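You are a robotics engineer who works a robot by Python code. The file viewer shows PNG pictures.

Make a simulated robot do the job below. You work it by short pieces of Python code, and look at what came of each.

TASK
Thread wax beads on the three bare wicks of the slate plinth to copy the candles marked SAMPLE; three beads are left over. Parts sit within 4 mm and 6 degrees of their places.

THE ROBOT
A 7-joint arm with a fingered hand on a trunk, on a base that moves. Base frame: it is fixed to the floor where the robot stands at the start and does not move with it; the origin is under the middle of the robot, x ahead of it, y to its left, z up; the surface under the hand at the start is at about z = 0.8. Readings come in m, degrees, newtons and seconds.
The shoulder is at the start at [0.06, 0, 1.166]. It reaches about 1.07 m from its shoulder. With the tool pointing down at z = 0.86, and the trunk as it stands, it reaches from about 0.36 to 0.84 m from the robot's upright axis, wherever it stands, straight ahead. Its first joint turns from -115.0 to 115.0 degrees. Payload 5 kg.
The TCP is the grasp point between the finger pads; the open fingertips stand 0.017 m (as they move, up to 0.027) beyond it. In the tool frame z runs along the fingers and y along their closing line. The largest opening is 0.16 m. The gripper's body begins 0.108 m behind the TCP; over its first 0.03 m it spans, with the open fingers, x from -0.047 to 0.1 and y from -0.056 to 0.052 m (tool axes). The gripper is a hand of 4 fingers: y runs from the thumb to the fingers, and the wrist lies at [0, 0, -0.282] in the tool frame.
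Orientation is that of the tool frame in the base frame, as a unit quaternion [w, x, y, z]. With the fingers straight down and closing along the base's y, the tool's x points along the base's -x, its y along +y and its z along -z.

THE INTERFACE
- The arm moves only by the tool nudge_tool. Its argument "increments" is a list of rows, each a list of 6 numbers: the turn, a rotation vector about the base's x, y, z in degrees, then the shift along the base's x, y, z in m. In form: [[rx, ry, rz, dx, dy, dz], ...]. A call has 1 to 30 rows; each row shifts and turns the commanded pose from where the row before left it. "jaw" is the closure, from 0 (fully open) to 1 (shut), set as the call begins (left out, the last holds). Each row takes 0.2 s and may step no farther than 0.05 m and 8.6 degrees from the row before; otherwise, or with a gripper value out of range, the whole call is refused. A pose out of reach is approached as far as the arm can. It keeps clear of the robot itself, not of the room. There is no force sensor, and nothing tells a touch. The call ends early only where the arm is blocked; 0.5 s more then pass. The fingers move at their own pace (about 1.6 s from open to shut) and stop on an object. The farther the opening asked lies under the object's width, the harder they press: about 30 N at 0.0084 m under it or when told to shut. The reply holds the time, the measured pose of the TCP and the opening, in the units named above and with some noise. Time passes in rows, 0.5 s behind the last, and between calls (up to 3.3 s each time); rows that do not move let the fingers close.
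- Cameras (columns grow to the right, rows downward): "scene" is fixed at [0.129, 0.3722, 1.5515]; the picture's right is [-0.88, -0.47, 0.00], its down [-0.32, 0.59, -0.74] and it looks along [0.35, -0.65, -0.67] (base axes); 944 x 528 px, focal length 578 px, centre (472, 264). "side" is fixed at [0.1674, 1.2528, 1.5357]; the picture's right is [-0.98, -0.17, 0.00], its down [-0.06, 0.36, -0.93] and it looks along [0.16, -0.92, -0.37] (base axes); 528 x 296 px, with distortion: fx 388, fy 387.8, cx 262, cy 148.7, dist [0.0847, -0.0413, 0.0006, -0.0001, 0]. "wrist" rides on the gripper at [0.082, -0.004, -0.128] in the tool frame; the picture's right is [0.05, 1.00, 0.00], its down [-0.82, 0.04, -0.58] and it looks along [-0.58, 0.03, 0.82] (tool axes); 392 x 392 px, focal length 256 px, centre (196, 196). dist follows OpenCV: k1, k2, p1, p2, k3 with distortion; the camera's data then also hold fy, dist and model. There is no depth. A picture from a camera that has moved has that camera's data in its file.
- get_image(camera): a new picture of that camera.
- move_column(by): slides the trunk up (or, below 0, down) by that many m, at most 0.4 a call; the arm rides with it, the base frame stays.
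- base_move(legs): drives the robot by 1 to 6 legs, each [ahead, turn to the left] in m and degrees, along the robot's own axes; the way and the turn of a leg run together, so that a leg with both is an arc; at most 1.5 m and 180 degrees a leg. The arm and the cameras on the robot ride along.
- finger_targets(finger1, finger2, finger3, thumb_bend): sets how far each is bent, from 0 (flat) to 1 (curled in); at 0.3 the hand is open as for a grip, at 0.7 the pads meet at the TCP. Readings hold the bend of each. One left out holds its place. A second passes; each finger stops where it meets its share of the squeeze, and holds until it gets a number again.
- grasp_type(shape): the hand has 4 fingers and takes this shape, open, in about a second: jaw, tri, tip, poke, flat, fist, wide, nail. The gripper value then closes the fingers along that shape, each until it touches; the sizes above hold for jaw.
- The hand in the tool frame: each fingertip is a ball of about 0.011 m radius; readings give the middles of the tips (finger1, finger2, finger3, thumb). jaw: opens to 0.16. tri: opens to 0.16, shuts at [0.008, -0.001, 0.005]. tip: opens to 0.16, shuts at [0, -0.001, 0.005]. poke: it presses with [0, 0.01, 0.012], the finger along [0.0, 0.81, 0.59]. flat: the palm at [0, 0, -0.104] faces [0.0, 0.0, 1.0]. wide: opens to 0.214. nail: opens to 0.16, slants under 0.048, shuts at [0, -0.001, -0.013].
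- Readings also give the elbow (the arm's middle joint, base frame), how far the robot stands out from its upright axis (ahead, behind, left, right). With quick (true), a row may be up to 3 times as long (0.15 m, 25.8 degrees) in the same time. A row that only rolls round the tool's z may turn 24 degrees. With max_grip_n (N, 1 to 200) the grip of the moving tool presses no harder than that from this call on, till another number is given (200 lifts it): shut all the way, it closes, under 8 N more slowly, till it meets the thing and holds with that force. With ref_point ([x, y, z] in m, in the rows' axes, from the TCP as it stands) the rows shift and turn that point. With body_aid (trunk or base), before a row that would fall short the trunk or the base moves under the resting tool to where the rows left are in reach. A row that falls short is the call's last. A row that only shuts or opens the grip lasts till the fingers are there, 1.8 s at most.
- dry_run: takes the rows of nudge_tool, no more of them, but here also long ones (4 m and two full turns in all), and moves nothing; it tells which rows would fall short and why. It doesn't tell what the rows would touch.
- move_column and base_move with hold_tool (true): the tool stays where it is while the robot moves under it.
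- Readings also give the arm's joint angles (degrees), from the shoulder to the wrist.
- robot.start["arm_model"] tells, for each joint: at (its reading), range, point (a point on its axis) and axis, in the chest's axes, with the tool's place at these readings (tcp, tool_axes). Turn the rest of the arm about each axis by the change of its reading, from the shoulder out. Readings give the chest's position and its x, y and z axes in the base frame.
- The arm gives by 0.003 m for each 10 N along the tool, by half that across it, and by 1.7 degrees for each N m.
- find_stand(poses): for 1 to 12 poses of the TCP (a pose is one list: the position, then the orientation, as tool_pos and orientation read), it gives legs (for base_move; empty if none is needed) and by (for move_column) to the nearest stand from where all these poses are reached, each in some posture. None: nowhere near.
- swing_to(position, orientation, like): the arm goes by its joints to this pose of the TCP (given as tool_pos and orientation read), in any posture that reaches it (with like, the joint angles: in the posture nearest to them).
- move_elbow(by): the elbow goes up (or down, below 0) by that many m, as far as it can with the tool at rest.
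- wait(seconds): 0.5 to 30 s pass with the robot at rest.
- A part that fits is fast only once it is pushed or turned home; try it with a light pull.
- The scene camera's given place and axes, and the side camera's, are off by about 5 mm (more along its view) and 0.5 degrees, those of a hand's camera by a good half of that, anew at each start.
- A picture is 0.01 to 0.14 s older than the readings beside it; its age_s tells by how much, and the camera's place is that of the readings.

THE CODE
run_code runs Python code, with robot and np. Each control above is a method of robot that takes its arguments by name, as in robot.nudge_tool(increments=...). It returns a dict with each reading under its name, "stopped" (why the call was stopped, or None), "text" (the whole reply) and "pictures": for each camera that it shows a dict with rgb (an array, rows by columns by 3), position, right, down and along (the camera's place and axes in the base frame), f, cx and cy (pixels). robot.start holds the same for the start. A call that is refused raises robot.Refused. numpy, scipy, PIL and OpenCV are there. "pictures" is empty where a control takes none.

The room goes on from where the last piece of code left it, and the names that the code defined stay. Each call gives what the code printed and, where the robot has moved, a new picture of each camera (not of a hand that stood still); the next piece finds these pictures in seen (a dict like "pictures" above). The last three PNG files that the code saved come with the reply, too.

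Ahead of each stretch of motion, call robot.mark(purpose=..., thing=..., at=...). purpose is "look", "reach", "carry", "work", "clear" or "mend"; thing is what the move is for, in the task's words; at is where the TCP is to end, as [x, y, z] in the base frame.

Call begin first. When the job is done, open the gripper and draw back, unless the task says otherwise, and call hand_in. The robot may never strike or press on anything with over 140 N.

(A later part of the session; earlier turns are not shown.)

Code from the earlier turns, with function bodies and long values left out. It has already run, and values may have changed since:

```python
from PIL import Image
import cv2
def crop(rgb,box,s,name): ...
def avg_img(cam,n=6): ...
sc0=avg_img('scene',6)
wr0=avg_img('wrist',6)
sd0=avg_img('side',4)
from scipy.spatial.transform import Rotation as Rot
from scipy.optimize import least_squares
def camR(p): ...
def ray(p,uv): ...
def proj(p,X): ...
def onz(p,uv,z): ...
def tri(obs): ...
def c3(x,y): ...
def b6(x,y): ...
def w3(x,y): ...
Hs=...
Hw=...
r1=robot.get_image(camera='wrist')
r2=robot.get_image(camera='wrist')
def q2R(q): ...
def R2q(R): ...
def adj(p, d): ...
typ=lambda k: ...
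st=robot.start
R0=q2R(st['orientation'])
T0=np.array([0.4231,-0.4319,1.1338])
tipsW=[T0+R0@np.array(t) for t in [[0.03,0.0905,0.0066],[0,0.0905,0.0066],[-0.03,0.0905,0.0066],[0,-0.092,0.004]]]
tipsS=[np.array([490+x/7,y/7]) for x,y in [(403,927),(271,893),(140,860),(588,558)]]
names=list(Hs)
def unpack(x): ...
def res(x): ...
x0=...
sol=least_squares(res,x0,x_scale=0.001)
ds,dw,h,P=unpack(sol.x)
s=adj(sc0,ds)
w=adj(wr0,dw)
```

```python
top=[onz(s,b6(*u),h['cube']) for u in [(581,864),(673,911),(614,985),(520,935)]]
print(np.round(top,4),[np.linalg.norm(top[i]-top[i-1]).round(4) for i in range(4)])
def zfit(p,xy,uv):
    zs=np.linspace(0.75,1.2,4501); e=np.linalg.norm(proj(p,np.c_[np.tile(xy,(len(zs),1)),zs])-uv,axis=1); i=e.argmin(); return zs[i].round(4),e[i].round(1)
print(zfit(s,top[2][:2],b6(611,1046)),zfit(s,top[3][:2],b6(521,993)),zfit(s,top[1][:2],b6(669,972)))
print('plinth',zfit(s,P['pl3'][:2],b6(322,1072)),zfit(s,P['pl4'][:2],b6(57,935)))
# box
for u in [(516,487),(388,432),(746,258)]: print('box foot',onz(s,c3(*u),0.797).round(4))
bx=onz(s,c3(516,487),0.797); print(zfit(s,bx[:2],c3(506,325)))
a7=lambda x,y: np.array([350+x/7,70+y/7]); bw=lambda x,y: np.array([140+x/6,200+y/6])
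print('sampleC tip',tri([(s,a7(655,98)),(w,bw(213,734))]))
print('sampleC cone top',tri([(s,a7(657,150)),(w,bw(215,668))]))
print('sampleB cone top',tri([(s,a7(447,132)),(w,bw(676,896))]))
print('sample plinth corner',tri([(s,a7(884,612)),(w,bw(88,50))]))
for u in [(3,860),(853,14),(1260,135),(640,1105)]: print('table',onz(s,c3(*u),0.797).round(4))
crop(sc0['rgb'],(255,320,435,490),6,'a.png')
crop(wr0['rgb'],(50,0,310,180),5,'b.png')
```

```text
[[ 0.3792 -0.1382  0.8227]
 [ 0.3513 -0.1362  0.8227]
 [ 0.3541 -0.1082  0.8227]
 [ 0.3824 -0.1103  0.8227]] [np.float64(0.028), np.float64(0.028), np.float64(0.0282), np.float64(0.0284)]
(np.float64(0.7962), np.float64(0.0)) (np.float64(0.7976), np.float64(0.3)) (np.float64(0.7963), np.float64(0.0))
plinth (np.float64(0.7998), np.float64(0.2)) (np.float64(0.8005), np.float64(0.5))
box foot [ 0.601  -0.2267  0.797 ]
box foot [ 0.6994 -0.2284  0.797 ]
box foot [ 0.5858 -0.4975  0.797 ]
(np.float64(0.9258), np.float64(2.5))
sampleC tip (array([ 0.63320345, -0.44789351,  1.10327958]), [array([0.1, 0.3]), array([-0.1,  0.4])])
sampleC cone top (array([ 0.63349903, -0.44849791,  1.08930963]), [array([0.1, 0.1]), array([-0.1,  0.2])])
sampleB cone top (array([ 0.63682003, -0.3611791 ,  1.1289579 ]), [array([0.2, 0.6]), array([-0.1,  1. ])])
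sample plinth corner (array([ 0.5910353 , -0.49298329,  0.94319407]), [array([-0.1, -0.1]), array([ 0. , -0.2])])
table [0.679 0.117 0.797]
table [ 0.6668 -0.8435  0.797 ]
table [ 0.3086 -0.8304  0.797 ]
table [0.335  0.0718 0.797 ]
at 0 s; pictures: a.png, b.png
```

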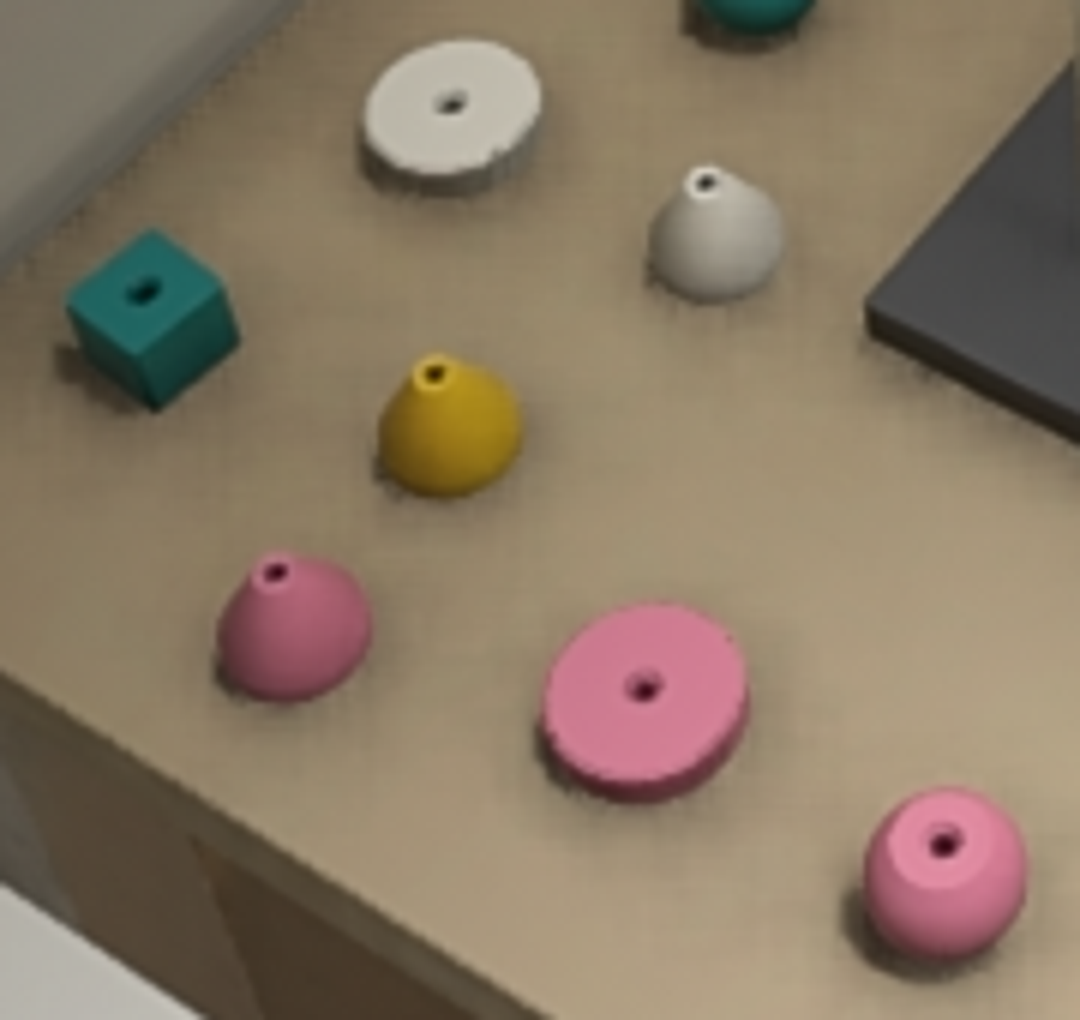

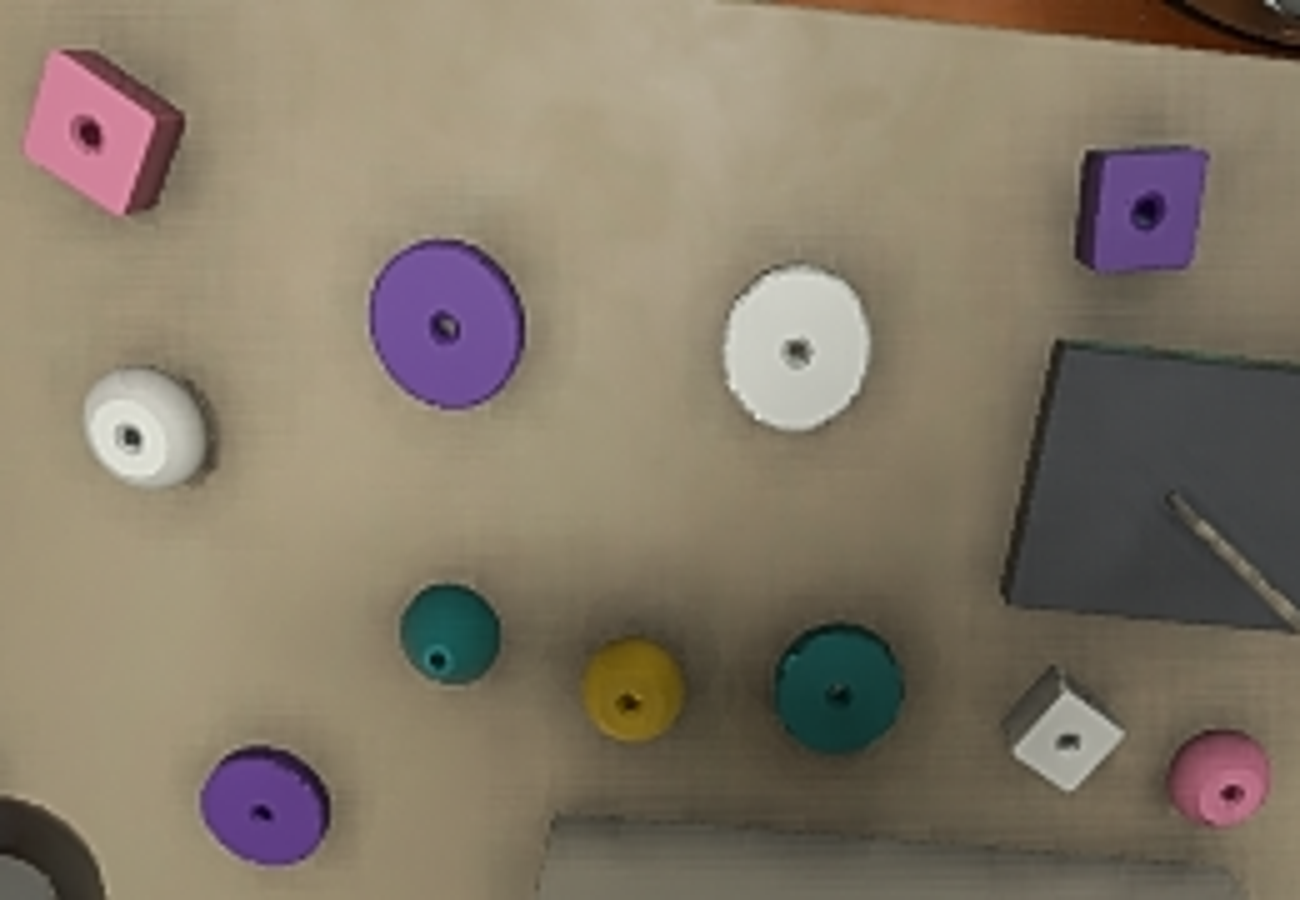

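```python
ZT=0.7985
a6=lambda x,y: np.array([255+x/6,320+y/6]); b5=lambda x,y: np.array([50+x/5,y/5])
def yaw_of(pts):
    a=[np.degrees(np.arctan2(*(pts[i]-pts[i-1])[[1,0]])) for i in range(4)]
    return np.degrees(np.angle(np.mean(np.exp(4j*np.radians(a)))))/4
print('ycube',yaw_of(top))
print('tcube',yaw_of([onz(s,a6(*u),h['cube']) for u in [(154,228),(228,286),(142,358),(65,301)]]))
print('kcube',yaw_of([onz(w,b5(*u),h['cube']) for u in [(53,48),(157,119),(124,217),(21,150)]]))
print('pcube',yaw_of([onz(w,b5(*u),h['cube']) for u in [(1101,151),(1209,147),(1193,268),(1095,273)]]))
print('wcube',yaw_of([onz(w,b5(*u),h['cube']) for u in [(1063,688),(1125,733),(1070,792),(1011,748)]]))
print('row',np.degrees(np.arctan2(*(P['wAb']-P['wCb'])[[1,0]]))-90, np.degrees(np.arctan2(*(P['pl4']-P['pl1'])[[1,0]]))-90)
print('back edge',[onz(s,u,ZT).round(4) for u in [a6(0,280),a6(300,0),(215,408),c3(853,14)]],[onz(w,w3(*u),ZT).round(4) for u in [(215,597),(450,615)]])
print('box foot w',[onz(w,w3(*u),ZT).round(4) for u in [(482,491),(886,520)]])
def Rtool(yaw,tilt=0):
    return Rot.from_euler('z',yaw,degrees=True).as_matrix()@Rot.from_euler('y',-tilt,degrees=True).as_matrix()@np.diag([-1.,1,-1])
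print(Rtool(0,10)[:,2])
def pose(p,yaw,tilt=0): return [float(a) for a in list(p)+R2q(Rtool(yaw,tilt))]
for k in names[:23]:
    tgt=np.r_[P[k][:2],0.825]
    r=robot.dry_run(increments=[[0,0,0,*(tgt-T0)[:2],0],[0,0,0,0,0,tgt[2]-T0[2]]]); print(k,r['text'][:300])
ps=[pose(np.r_[P[k][:2],0.825],0) for k in ['pball','pdisc2','ydisc','pcube','ycube','kball2','tcube','kcone']]+[pose(np.r_[P[k][:2],z],0) for k,z in [('wAb',0.86),('wAb',1.07),('wCb',1.07)]]
print(robot.find_stand(poses=ps))
```

```text
ycube -5.179064308545657
tcube -8.011205215054348
kcube -30.90136770237656
pcube 6.36782598649297
wcube -31.777804938851435
row -2.656119868563451 -2.3565650697535006
back edge [array([0.7137, 0.0309, 0.7985]), array([ 0.7105, -0.0867,  0.7985]), array([0.7105, 0.1181, 0.7985]), array([ 0.6658, -0.8411,  0.7985])] [array([ 0.69  , -0.7037,  0.7985]), array([ 0.6966, -0.5286,  0.7985])]
box foot w [array([ 0.5894, -0.5013,  0.7985]), array([ 0.5962, -0.2228,  0.7985])]
[ 0.17364818  0.         -0.98480775]
pcone would fall short: row 1, 2 (row 1: joint 7 at its end (1 is at the shoulder); short by 0.185 m and 0.0 degrees; no clear posture reaches the last pose from here; with body_aid the robot looks for a place from which the rows are in reach)
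fingertips at the last pose, as now bent (base frame): [[0.553
pball would fall short: row 1, 2 (row 1: joint 7 at its end (1 is at the shoulder); short by 0.142 m and 0.0 degrees; no clear posture reaches the last pose from here; it does with the tool turned by [-21.0, -21.0, 0.0] degrees about the base axes; with body_aid the robot looks for a place from which the 
ydisc would fall short: row 1, 2 (row 1: joint 7 at its end (1 is at the shoulder); short by 0.109 m and 0.0 degrees; no clear posture reaches the last pose from here; it does with the tool turned by [-15.0, 0.0, 0.0] degrees about the base axes; with body_aid the robot looks for a place from which the ro
pdisc2 would fall short: row 1, 2 (row 1: joint 7 at its end (1 is at the shoulder); short by 0.073 m and 0.0 degrees; no clear posture reaches the last pose from here; it does with the base 0.2 m ahead and 0.0 to the left; it does with the tool turned by [-30.0, 0.0, 0.0] degrees about the base axes; with
wball would fall short: row 1 (row 1: joint 7 at its end (1 is at the shoulder); short by 0.015 m and 1.0 degrees; another posture of the arm reaches the last pose; with body_aid the robot looks for a place from which the rows are in reach)
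fingertips at the last pose, as now bent (base frame): [[0.414, -
kcube every row is in reach
fingertips at the last pose, as now bent (base frame): [[0.332, -0.535, 0.819], [0.362, -0.535, 0.819], [0.392, -0.535, 0.819], [0.362, -0.717, 0.822]]
tcone every row is in reach
fingertips at the last pose, as now bent (base frame): [[0.483, -0.447, 0.819], [0.513, -0.447, 0.819], [0.543, -0.447, 0.819], [0.513, -0.629, 0.822]]
pdisc1 every row is in reach
fingertips at the last pose, as now bent (base frame): [[0.379, -0.439, 0.819], [0.409, -0.439, 0.819], [0.439, -0.439, 0.819], [0.409, -0.621, 0.822]]
yball every row is in reach
fingertips at the last pose, as now bent (base frame): [[0.495, -0.379, 0.819], [0.525, -0.379, 0.819], [0.555, -0.379, 0.819], [0.525, -0.561, 0.822]]
tdisc every row is in reach
fingertips at the last pose, as now bent (base frame): [[0.496, -0.302, 0.819], [0.526, -0.302, 0.819], [0.556, -0.302, 0.819], [0.526, -0.484, 0.822]]
wdisc1 every row is in reach
fingertips at the last pose, as now bent (base frame): [[0.38, -0.327, 0.819], [0.41, -0.327, 0.819], [0.44, -0.327, 0.819], [0.41, -0.509, 0.822]]
wcube every row is in reach
fingertips at the last pose, as now bent (base frame): [[0.504, -0.217, 0.819], [0.534, -0.217, 0.819], [0.564, -0.217, 0.819], [0.534, -0.399, 0.822]]
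kball1 every row is in reach
fingertips at the last pose, as now bent (base frame): [[0.52, -0.153, 0.819], [0.55, -0.153, 0.819], [0.58, -0.153, 0.819], [0.55, -0.335, 0.822]]
pcube every row is in reach
fingertips at the last pose, as now bent (base frame): [[0.335, -0.228, 0.819], [0.365, -0.228, 0.819], [0.395, -0.228, 0.819], [0.365, -0.41, 0.822]]
ycube every row is in reach
fingertips at the last pose, as now bent (base frame): [[0.336, -0.032, 0.819], [0.366, -0.032, 0.819], [0.396, -0.032, 0.819], [0.366, -0.214, 0.822]]
tball every row is in reach
fingertips at the last pose, as now bent (base frame): [[0.562, -0.06, 0.819], [0.592, -0.06, 0.819], [0.622, -0.06, 0.819], [0.592, -0.242, 0.822]]
wdisc2 every row is in reach
fingertips at the last pose, as now bent (base frame): [[0.609, 0.02, 0.819], [0.639, 0.02, 0.819], [0.669, 0.02, 0.819], [0.639, -0.162, 0.822]]
wcone every row is in reach
fingertips at the last pose, as now bent (base frame): [[0.52, 0.019, 0.819], [0.55, 0.019, 0.819], [0.58, 0.019, 0.819], [0.55, -0.163, 0.822]]
tcube every row is in reach
fingertips at the last pose, as now bent (base frame): [[0.63, 0.116, 0.819], [0.66, 0.116, 0.819], [0.69, 0.116, 0.819], [0.66, -0.066, 0.822]]
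ycone every row is in reach
fingertips at the last pose, as now bent (base frame): [[0.544, 0.102, 0.819], [0.574, 0.102, 0.819], [0.604, 0.102, 0.819], [0.574, -0.08, 0.822]]
kcone every row is in reach
fingertips at the last pose, as now bent (base frame): [[0.54, 0.167, 0.819], [0.57, 0.167, 0.819], [0.6, 0.167, 0.819], [0.57, -0.015, 0.822]]
kdisc every row is in reach
fingertips at the last pose, as now bent (base frame): [[0.452, 0.142, 0.819], [0.482, 0.142, 0.819], [0.512, 0.142, 0.819], [0.482, -0.04, 0.822]]
kball2 every row is in reach
fingertips at the last pose, as now bent (base frame): [[0.361, 0.149, 0.819], [0.391, 0.149, 0.819], [0.421, 0.149, 0.819], [0.391, -0.033, 0.822]]
{'stopped': None, 'text': 'legs: [[0.0, -90.0], [0.225, 0.0], [0.0, 90.0]]\nby: 0.0', 'legs': [[0.0, -90.0], [0.225, 0.0], [0.0, 90.0]], 'by': 0.0, 'pictures': {}}
at 0 s; pictures: scene, wrist, side
```

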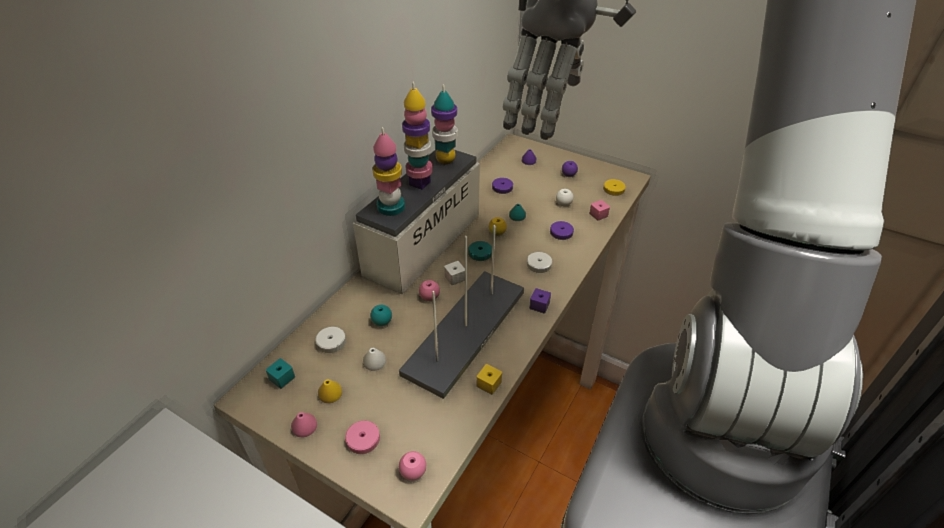

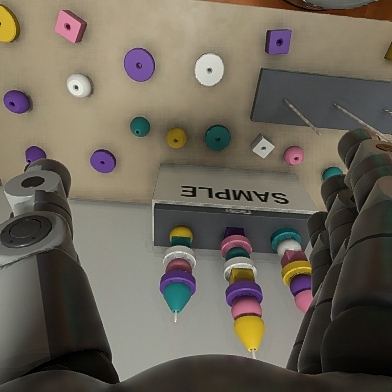

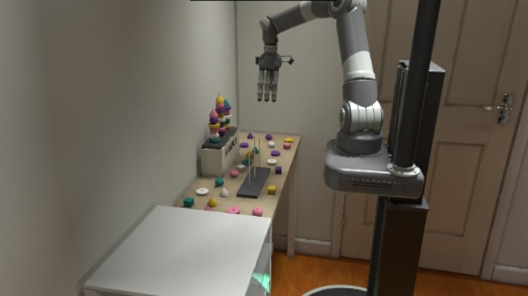

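```python
robot.mark(purpose='reach',thing='wax beads (stand where all beads and wicks are in reach)',at=[0.423,-0.432,1.134])
r=robot.base_move(legs=[[0,-93],[0.17,0],[0,73]],hold_tool=True)
print(r['text'])
```

```text
time: 27.4
tool_pos: [0.4201, -0.4359, 1.1357]
orientation: [0.002, 0.006, 1.0, 0.002]
gripper_width: 0.16
shape: jaw
bend: [0.3, 0.3, 0.3, 0.3]
fingertips: [[0.0298, 0.0902, 0.0061], [0.0002, 0.09, 0.0056], [-0.0298, 0.0904, 0.0054], [-0.0001, -0.0918, 0.004]]
joint angles: [64.4, 7.6, 54.6, 110.6, -28.2, 76.7, -138.0]
elbow: [0.087, -0.2641, 1.549]
trunk travel left (down, up): [-0.775, 0.215]
robot x, y, heading: [-0.0051, -0.1739, -20.1]
stands out: [0.553, 0.302, 0.345, 0.345]
chest position: [-0.0056, -0.173, 1.1653]
chest axes: [[0.9399, -0.3414, 0.0001], [0.3414, 0.9399, -0.0002], [0.0, 0.0002, 1.0]]
at 27 s; pictures: scene, wrist, side
```

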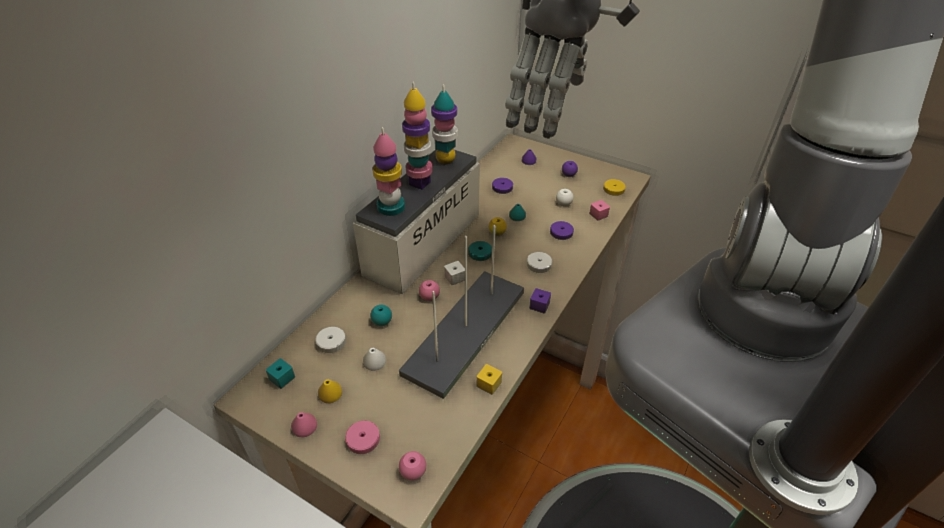

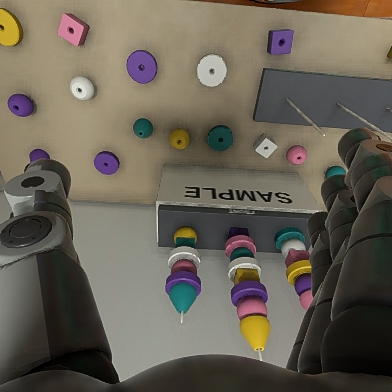

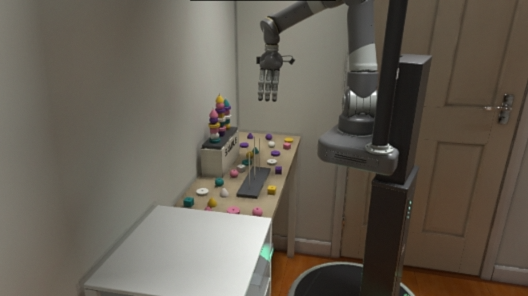

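```python
LAST=r
wr1=avg_img('wrist',6); sc1=avg_img('scene',6)
print({k:v for k,v in r.items() if k not in('text','pictures')})
for p,rr in[(wr0,robot.start),(wr1,r),(seen['wrist'],r)]:
    R=q2R(rr['orientation']); print(R.T@(p['position']-np.array(rr['tool_pos'])), (camR(p)@R).round(4).tolist(),p['age_s'])
def overlay(p,pts,box,sc,name,lines=(),col=(255,0,0)):
    im=np.array(Image.fromarray(p['rgb']).crop(box).resize(((box[2]-box[0])*sc,(box[3]-box[1])*sc),Image.BICUBIC))
    for u in pts:
        u=(np.asarray(u)-box[:2])*sc; cv2.drawMarker(im,(int(u[0]),int(u[1])),col,cv2.MARKER_CROSS,7,1)
    for L in lines:
        L=((np.asarray(L)-box[:2])*sc-0.5)*16; cv2.polylines(im,[L.astype(np.int32)],True,(0,255,0),1,cv2.LINE_AA,4)
    if name: Image.fromarray(im).save(name)
    return im
overlay(wr1,proj(adj(wr1,dw),np.array([P[k] for k in names])),(0,0,392,200),4,'a.png')
Tn=np.array(r['tool_pos'])
for k,yw in [('pball',-30),('pdisc2',-20),('ydisc',-30),('wball',-20),('kcube',-31),('pcube',6),('ycube',-5),('tcube',-8),('kball2',0),('kcone',0),('yball',5),('wAb',-2.5),('wCb',-2.5)]:
    tgt=np.r_[P[k][:2],0.825]
    rr=robot.dry_run(increments=[[0,0,yw,*(tgt-Tn)[:2],-0.1],[0,0,0,0,0,tgt[2]-Tn[2]+0.1]]); print(k,rr['text'].split('\n')[0][:200])
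print(rr)
```

```text
{'stopped': None, 'time': 27.4, 'tool_pos': [0.4201, -0.4359, 1.1357], 'orientation': [0.002, 0.006, 1.0, 0.002], 'gripper_width': 0.16, 'shape': 'jaw', 'bend': [0.3, 0.3, 0.3, 0.3], 'fingertips': [[0.0298, 0.0902, 0.0061], [0.0002, 0.09, 0.0056], [-0.0298, 0.0904, 0.0054], [-0.0001, -0.0918, 0.004]], 'joint angles': [64.4, 7.6, 54.6, 110.6, -28.2, 76.7, -138.0], 'elbow': [0.087, -0.2641, 1.549], 'trunk travel left (down, up)': [-0.775, 0.215], 'robot x, y, heading': [-0.0051, -0.1739, -20.1], 'stands out': [0.553, 0.302, 0.345, 0.345], 'chest position': [-0.0056, -0.173, 1.1653], 'chest axes': [[0.9399, -0.3414, 0.0001], [0.3414, 0.9399, -0.0002], [0.0, 0.0002, 1.0]]}
[ 0.0803     -0.00525419 -0.12708975] [[0.0506, 0.9987, -0.0023], [-0.8154, 0.04, -0.5776], [-0.5767, 0.031, 0.8164]] 0.109
[ 0.08055527 -0.00437485 -0.12393986] [[0.0517, 0.9986, 0.0025], [-0.815, 0.0436, -0.5779], [-0.5772, 0.0279, 0.8161]] 0.108
[ 0.08055527 -0.00437485 -0.12393986] [[0.0517, 0.9986, 0.0025], [-0.815, 0.0436, -0.5779], [-0.5772, 0.0279, 0.8161]] 0.108
pball every row is in reach
pdisc2 every row is in reach
ydisc every row is in reach
wball every row is in reach
kcube every row is in reach
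pcube every row is in reach
ycube every row is in reach
tcube every row is in reach
kball2 every row is in reach
kcone every row is in reach
yball every row is in reach
wAb every row is in reach
wCb every row is in reach
{'stopped': None, 'text': 'every row is in reach\nfingertips at the last pose, as now bent (base frame): [[0.422, -0.197, 0.818], [0.452, -0.199, 0.818], [0.482, -0.2, 0.818], [0.442, -0.38, 0.82]]', 'every row is in reach': '', 'fingertips at the last pose, as now bent (base frame)': [[0.422, -0.197, 0.818], [0.452, -0.199, 0.818], [0.482, -0.2, 0.818], [0.442, -0.38, 0.82]], 'pictures': {}}
at 27 s; pictures: scene, wrist, side, a.png
```

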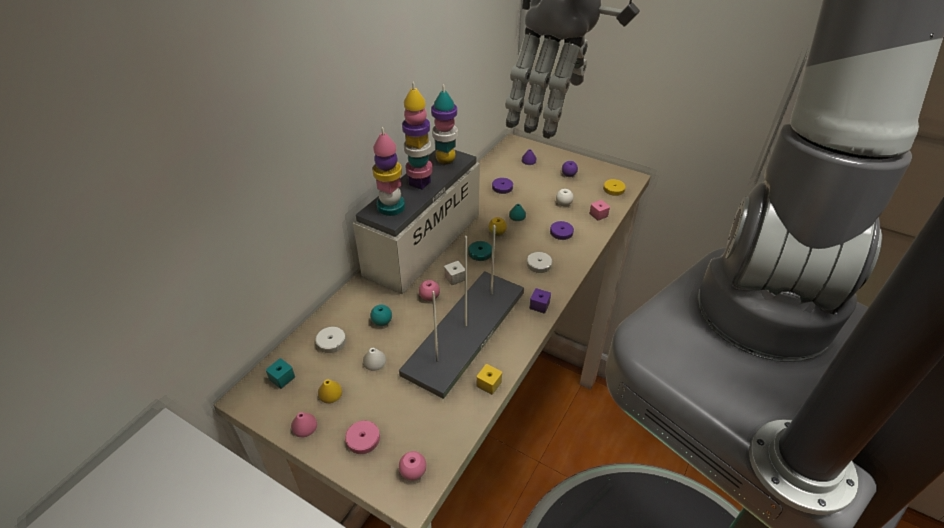

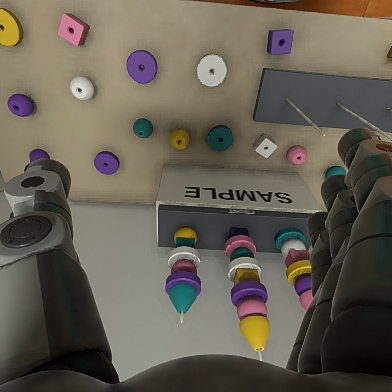

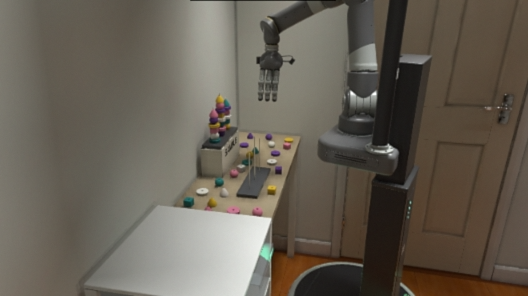

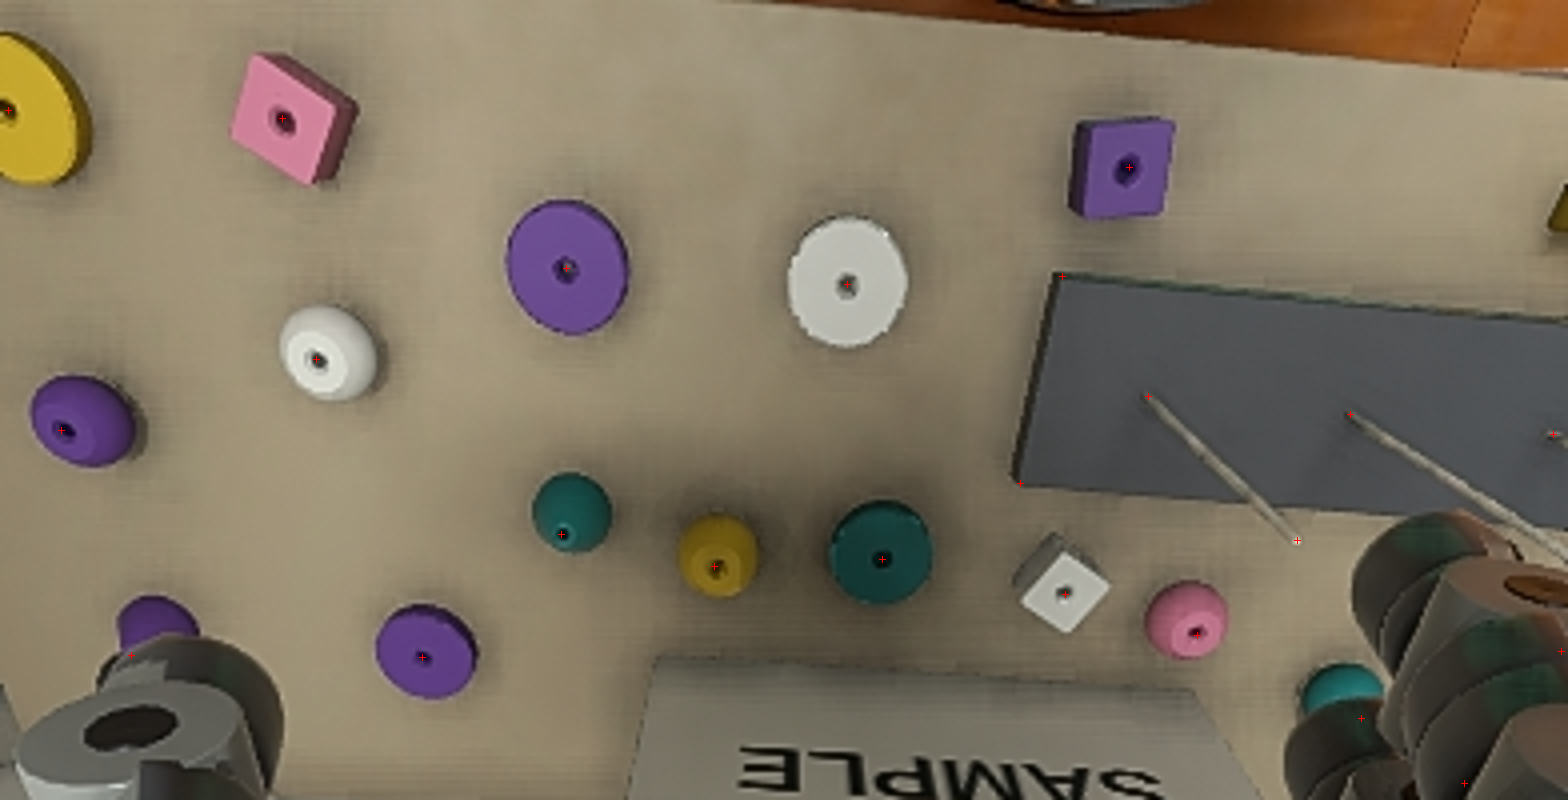

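```python
from scipy.spatial import ConvexHull
from scipy.ndimage import map_coordinates, gaussian_filter1d
SH=dict(dR=0.0225,dH=0.012,bR=0.017,bH=0.028,cA=0.014,cH=0.0245,nR=0.0165,nH=0.030,nZ=0.009,nr0=0.013,nrt=0.0045,nm=0.0)
ANG=np.arange(48)*2*np.pi/48
def profile(t,S):
    if t=='disc': R,H=S['dR'],S['dH']; return np.array([(R-.0008,0),(R,.0008),(R,H-.0008),(R-.0008,H)])
    if t=='ball':
        R,H=S['bR'],S['bH']; a=np.linspace(-1,1,15)*np.arcsin(min(H/2/R,1)); return np.c_[R*np.cos(a),H/2+R*np.sin(a)]
    if t=='cone':
        R,H,Z,r0,rt=S['nR'],S['nH'],S['nZ'],S['nr0'],S['nrt']
        lo=[(R-(R-r0)*(1-u)**2,Z*u) for u in (0,.33,.66,1)]
        z1=Z+0.005; r1=R-0.0013+S['nm']
        return np.array(lo+[(R-0.0003,Z+0.0025),(r1,z1),(rt,H)])
def verts(t,S):
    if t=='cube':
        a,H=S['cA'],S['cH']; b=0.0007
        return np.array([(sx*(a-b*(k==0)),sy*(a-b*(k==1)),z) for z in(0,H) for sx in(-1,1) for sy in(-1,1) for k in (0,1)])
    pr=profile(t,S)
    return np.stack([np.outer(pr[:,0],np.cos(ANG)),np.outer(pr[:,0],np.sin(ANG)),np.repeat(pr[:,1:],48,1)],-1).reshape(-1,3)
def height(t,S=None):
    S=S or SH; return S[{'disc':'dH','ball':'bH','cone':'nH','cube':'cH'}[t]]
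def hull(p,V):
    uv=proj(p,V); return ConvexHull(uv).vertices,uv
def sample_edges(p,V,rng=2.5,step=2.0,mask=None,minG=4):
    hv,uv=hull(p,V); a=hv; b=np.roll(hv,-1); seg=uv[b]-uv[a]; L=np.linalg.norm(seg,axis=1); cum=np.r_[0,np.cumsum(L)]
    n=int(np.clip(cum[-1]/step,16,120)); ss=(np.arange(n)+.5)*cum[-1]/n; i=np.searchsorted(cum,ss)-1; f=(ss-cum[i])/L[i]
    u=uv[a[i]]+seg[i]*f[:,None]; nn=np.c_[seg[i,1],-seg[i,0]]/L[i,None]
    if np.mean(np.sum(nn*(u-u.mean(0)),1))<0: nn=-nn
    ts=np.arange(-rng-1.5,rng+1.51,0.25); tt=np.c_[-nn[:,1],nn[:,0]]
    img=p['rgb'].astype(np.float32); pr=0
    for o in(-0.6,0,0.6):
        q=u[:,None]+nn[:,None]*ts[None,:,None]+tt[:,None]*o
        pr=pr+np.stack([map_coordinates(img[...,c],[q[...,1]-.5,q[...,0]-.5],order=1,mode='nearest') for c in range(3)],-1)/3
    g=np.linalg.norm(gaussian_filter1d(pr,2.4,axis=1,order=1,mode='nearest'),axis=2)*4
    out=[]; H_,W_=img.shape[:2]
    for j in range(n):
        if not(3<u[j,0]<W_-3 and 3<u[j,1]<H_-3): continue
        if mask is not None and mask[int(u[j,1]),int(u[j,0])]: continue
        gg=g[j]; pk=[k for k in range(6,len(ts)-6) if gg[k]>=gg[k-1] and gg[k]>gg[k+1] and gg[k]>minG]
        if not pk: continue
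        k=max(pk,key=lambda k:gg[k]*np.exp(-0.5*(ts[k]/rng)**2)); d=0.5*(gg[k-1]-gg[k+1])/(gg[k-1]-2*gg[k]+gg[k+1])
        out.append((a[i[j]],b[i[j]],f[j],*nn[j],*(u[j]+nn[j]*(ts[k]+d*0.25)),min(1,gg[k]/15)))
    return np.array(out).reshape(-1,8)
def edge_res(p,V,E):
    X=V[E[:,0].astype(int)]*(1-E[:,2:3])+V[E[:,1].astype(int)]*E[:,2:3]
    return np.sum((proj(p,X)-E[:,5:7])*E[:,3:5],1)
def Rz(a): return Rot.from_euler('z',a,degrees=True).as_matrix()
B={k:np.array([*P[k][:2],{'ycube':-5.2,'tcube':-8,'kcube':-31,'pcube':6.4,'wcube':-32}.get(k,0)]) for k in names if typ(k)}
def bverts(k,b,S,zt): return verts(typ(k),S)@Rz(b[2]).T+np.array([b[0],b[1],zt])
MP=np.array([0.082,-0.004,-0.128]); MR=camR(wr0)@np.array(robot.start['arm_model']['tool_axes']).T
u_,s_,vt_=np.linalg.svd(MR); MR=u_@vt_; print(MR)
def toolpose(p):
    R=camR(p).T@MR; u_,s_,vt_=np.linalg.svd(R); R=u_@vt_
    return p['position']-R@MP,R
print(toolpose(wr0),toolpose(wr1))
ims=[]
for k in ['kcone','ycone','kball2','kdisc','tcube','ycube','wdisc2','tball']:
    V=bverts(k,B[k],SH,ZT); hv,uv=hull(s,V); c=uv.mean(0).astype(int); E=sample_edges(s,V)
    ims.append(overlay(sc0,E[:,5:7],(c[0]-22,c[1]-22,c[0]+22,c[1]+22),8,None,[uv[hv]]))
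Image.fromarray(np.vstack([np.hstack(ims[:4]),np.hstack(ims[4:])])).save('a.png')
```

```text
[[ 5.09067428e-02  9.98703309e-01 -4.51016305e-04]
 [-8.15320446e-01  4.12983817e-02 -5.77535292e-01]
 [-5.76767781e-01  2.97681634e-02  8.16365594e-01]]
(array([ 0.42428839, -0.4318502 ,  1.13309101]), array([[-9.99999950e-01,  2.99989980e-04, -1.00029994e-04],
       [ 3.00009980e-04,  9.99999935e-01, -1.99984984e-04],
       [ 9.99699940e-05, -2.00014984e-04, -9.99999975e-01]])) (array([ 0.42162411, -0.4365835 ,  1.13167982]), array([[-0.9999266 ,  0.01122045,  0.00457224],
       [ 0.01122546,  0.99993642,  0.00107223],
       [-0.00455992,  0.00112347, -0.99998897]]))
at 27 s; pictures: a.png
```

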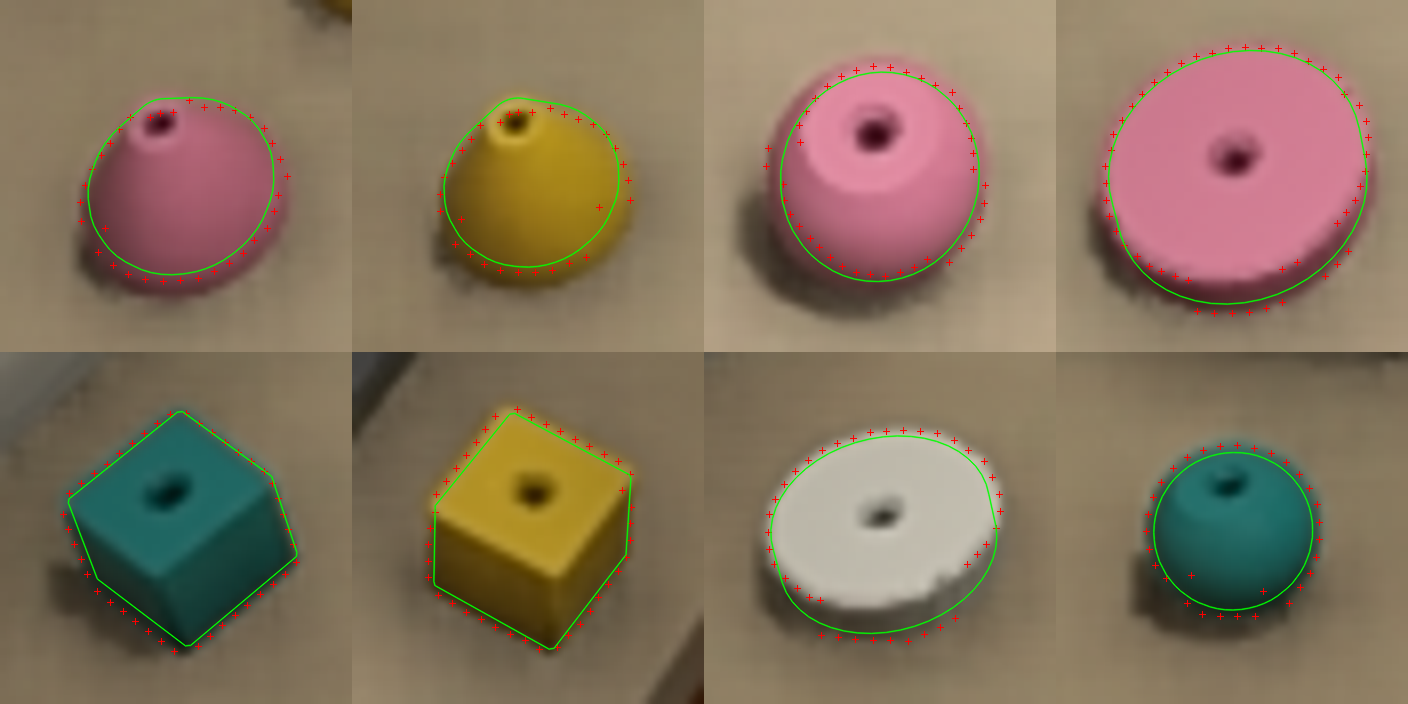

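```python
from scipy.spatial.transform import Slerp
LOG=[]; VIEWS=[wr0,wr1]
def snap(n=4):
    p=avg_img('wrist',n); return p
CUR=toolpose(wr1)
def smooth_path(pts,rad):
    pts=[np.array(p,float) for p in pts]; out=[pts[0]]
    for i in range(1,len(pts)-1):
        a,b,c=pts[i-1],pts[i],pts[i+1]; rr=rad[i-1] if np.iterable(rad) else rad
        la,lc=np.linalg.norm(b-a),np.linalg.norm(c-b)
        ra=min(rr,la*(0.5 if i>1 else 0.9)); rc=min(rr,lc*(0.5 if i<len(pts)-2 else 0.9))
        p0=b+(a-b)*ra/la; p2=b+(c-b)*rc/lc
        for t in np.linspace(0,1,15): out.append((1-t)**2*p0+2*t*(1-t)*b+t*t*p2)
    out.append(pts[-1]); out=np.array(out)
    keep=np.r_[True,np.linalg.norm(np.diff(out,axis=0),axis=1)>1e-7]
    return out[keep]
def plan(pts,R1=None,rad=0.05,v=0.04,v0=0.012,v1=0.008,acc=0.012,rspan=(0,1),start=None):
    p0,R0=start or CUR; R1=R0 if R1 is None else R1
    C=smooth_path([p0]+list(pts),rad); cum=np.r_[0,np.cumsum(np.linalg.norm(np.diff(C,axis=0),axis=1))]; L=cum[-1]
    rv=Rot.from_matrix(R1@R0.T).as_rotvec(); ang=np.degrees(np.linalg.norm(rv))
    n=1
    while True:
        i=np.arange(n); st=np.minimum(v,np.minimum(v0+acc*i,v1+acc*(n-1-i)))
        if st.sum()>=L:
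            ss=np.cumsum(st)/st.sum(); f=np.clip((ss-rspan[0])/(rspan[1]-rspan[0]),0,1); f=0.5*f+0.5*f*f*(3-2*f)
            if np.max(np.diff(np.r_[0,f]))*ang<8: break
        n+=1
    Ps=np.stack([np.interp(ss*L,cum,C[:,j]) for j in range(3)],1)
    rows=np.c_[np.degrees(np.outer(np.diff(np.r_[0,f]),rv)),np.diff(np.vstack([p0,Ps]),axis=0)]
    poses=[(Ps[i],Rot.from_rotvec(rv*f[i]).as_matrix()@R0) for i in range(n)]
    return rows,poses
def run(rows,quiet=False,**kw):
    global CUR,LAST,W
    rows=np.asarray(rows,float); exp=CUR[0]+rows[:,3:].sum(0)
    for i in range(0,len(rows),30):
        r=robot.nudge_tool(increments=rows[i:i+30].round(6).tolist(),**kw)
        if r['stopped']: print('STOPPED',r['stopped']); break
    LAST=r; W=snap(); CUR=toolpose(W); W['read']={k:v for k,v in r.items() if k not in('pictures','text')}; LOG.append((W['read'],CUR))
    e=Rot.from_matrix(CUR[1]@np.diag([-1.,1,-1])).as_euler('xyz',degrees=True)
    if not quiet: print('t',r['time'],'tcp',CUR[0].round(4),'err mm',((CUR[0]-exp)*1000).round(1),'eul',e.round(2),'w',r['gripper_width'],'q',r['joint angles'],'\n tips',r['fingertips'])
    return r
jaw=lambda w: float(np.clip(1-w/0.16,0,1))
tg=np.r_[B['yball'][:2],0.875]
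rows,poses=plan([tg+[-0.01,0,0.08],tg],Rtool(5),rad=0.08)
print(rows.round(3))
robot.mark(purpose='reach',thing='yellow ball bead',at=[float(tg[0]),float(tg[1]),0.826])
r=run(rows,jaw=jaw(0.054)); print(r['text'])
VIEWS.append(W); crop(W['rgb'],(0,0,392,392),3,'a.png')
```

```text
[[-0.002  0.006  0.13   0.005 -0.002 -0.01 ]
 [-0.004  0.015  0.336  0.011 -0.004 -0.02 ]
 [-0.009  0.03   0.66   0.016 -0.006 -0.03 ]
 [-0.012  0.041  0.883  0.018 -0.006 -0.034]
 [-0.013  0.044  0.957  0.017 -0.006 -0.034]
 [-0.012  0.043  0.944  0.015 -0.005 -0.035]
 [-0.011  0.039  0.844  0.011 -0.003 -0.037]
 [-0.007  0.025  0.545  0.007 -0.001 -0.03 ]
 [-0.003  0.012  0.26   0.003 -0.    -0.019]
 [-0.001  0.004  0.084  0.001  0.    -0.008]]
t 30.0 tcp [ 0.5258 -0.4714  0.8765] err mm [ 0.4 -2.3  1.5] eul [ 0.09 -0.02  5.18] w 0.0499 q [39.7, 45.9, 38.5, 102.5, -52.7, 53.2, -110.6] 
 tips [[0.0285, 0.0341, 0.0062], [0.0001, 0.0342, 0.006], [-0.03, 0.0343, 0.0068], [0.0002, -0.0364, 0.0029]]
time: 30.0
tool_pos: [0.5245, -0.4705, 0.8785]
orientation: [0.0, -0.044, 0.999, 0.001]
gripper_width: 0.0499
shape: jaw
bend: [0.58, 0.58, 0.58, 0.58]
fingertips: [[0.0285, 0.0341, 0.0062], [0.0001, 0.0342, 0.006], [-0.03, 0.0343, 0.0068], [0.0002, -0.0364, 0.0029]]
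joint angles: [39.7, 45.9, 38.5, 102.5, -52.7, 53.2, -110.6]
elbow: [0.2243, -0.4411, 1.4121]
joints allow a turn about the tool's z of: [360.0, -70.0]
trunk travel left (down, up): [-0.775, 0.215]
robot x, y, heading: [-0.0051, -0.1739, -20.1]
stands out: [0.662, 0.302, 0.345, 0.345]
chest position: [-0.0056, -0.1732, 1.1654]
chest axes: [[0.9398, -0.3417, 0.0], [0.3417, 0.9398, 0.0], [0.0, 0.0, 1.0]]
at 30 s; pictures: scene, wrist, side, a.png
```

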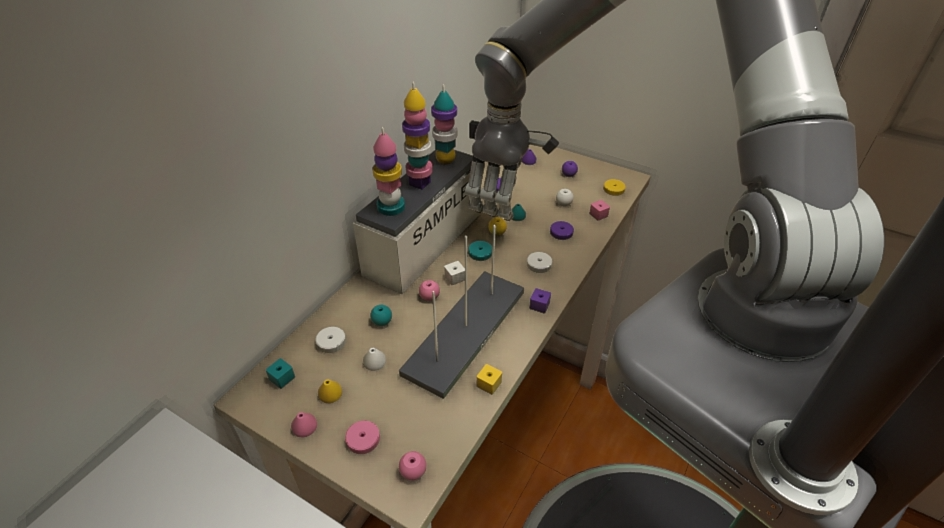

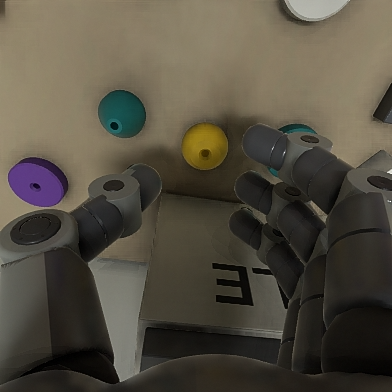

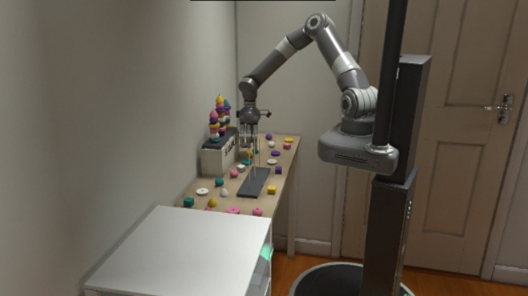

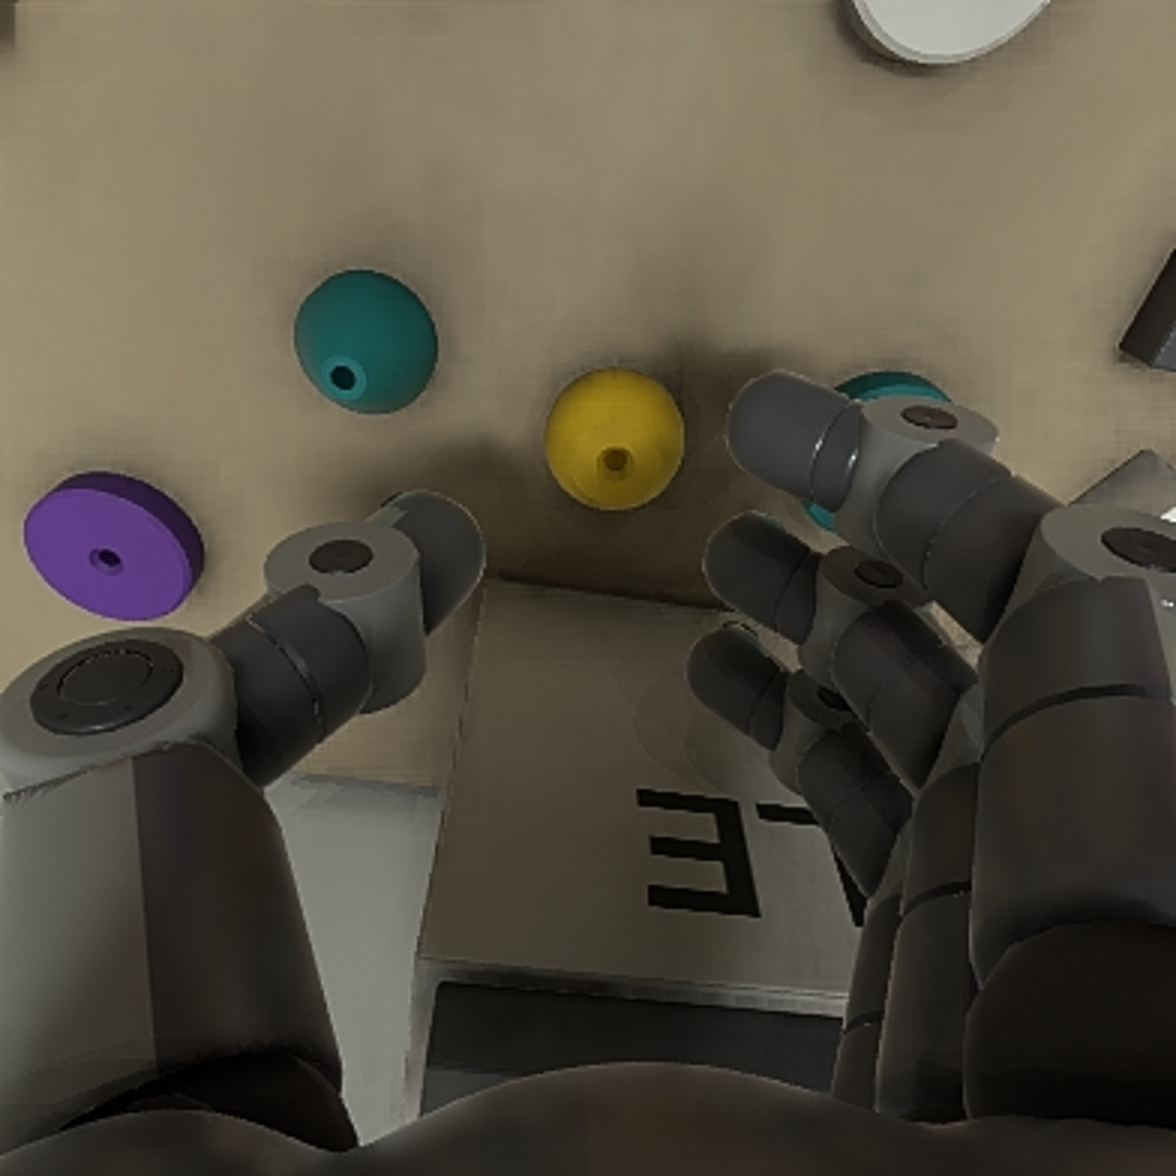

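```python
def tool_cam(d=None):
    p=dict(position=MP.copy(),right=MR[0],down=MR[1],along=MR[2],f=256.4,cx=196.,cy=196.)
    return adj(p,dw if d is None else d)
tc=tool_cam()
def onx(p,uv,x):
    d=ray(p,uv); return p['position']+d*(x-p['position'][0])/d[0]
for nm,u,x in [('f1 DIP',(930,417),0.043),('f1 PIP',(1142,546),0.044),('f2 DIP',(878,573),0.013),('th IP',(342,556),0.015),('th MCP',(105,685),0.02)]: print(nm,onx(tc,w3(*u),x).round(4))
tips=np.array(LAST['fingertips']); 
def circ(p,X,rad):
    d=X-p['position']; d/=np.linalg.norm(d); a=np.cross(d,[1,0,0.3]); a/=np.linalg.norm(a); b=np.cross(d,a)
    return proj(p,X+rad*(np.outer(np.cos(ANG),a)+np.outer(np.sin(ANG),b)))
wv=adj(W,dw); L=[circ(tc,t,rd) for t,rd in zip(tips,[.011,.011,.011,.013])]
for k in ['yball','tcone','pdisc2','wdisc1','tdisc']:
    hv,uv=hull(wv,bverts(k,B[k],SH,ZT)); L.append(uv[hv])
W2=dict(W); W2['rgb']=(255*(W['rgb']/255.)**0.7).astype(np.uint8)
overlay(W2,proj(wv,np.array([P[k] for k in ['yball','tcone','pdisc2']])),(0,70,330,260),5,'a.png',L)
crop(W2['rgb'],(90,80,240,180),10,'b.png')
```

```text
f1 DIP [ 0.043   0.0459 -0.0224]
f1 PIP [ 0.044   0.0556 -0.0588]
f2 DIP [ 0.013   0.0475 -0.0187]
th IP [ 0.015  -0.0429 -0.0245]
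th MCP [ 0.02   -0.06   -0.0621]
at 30 s; pictures: a.png, b.png
```

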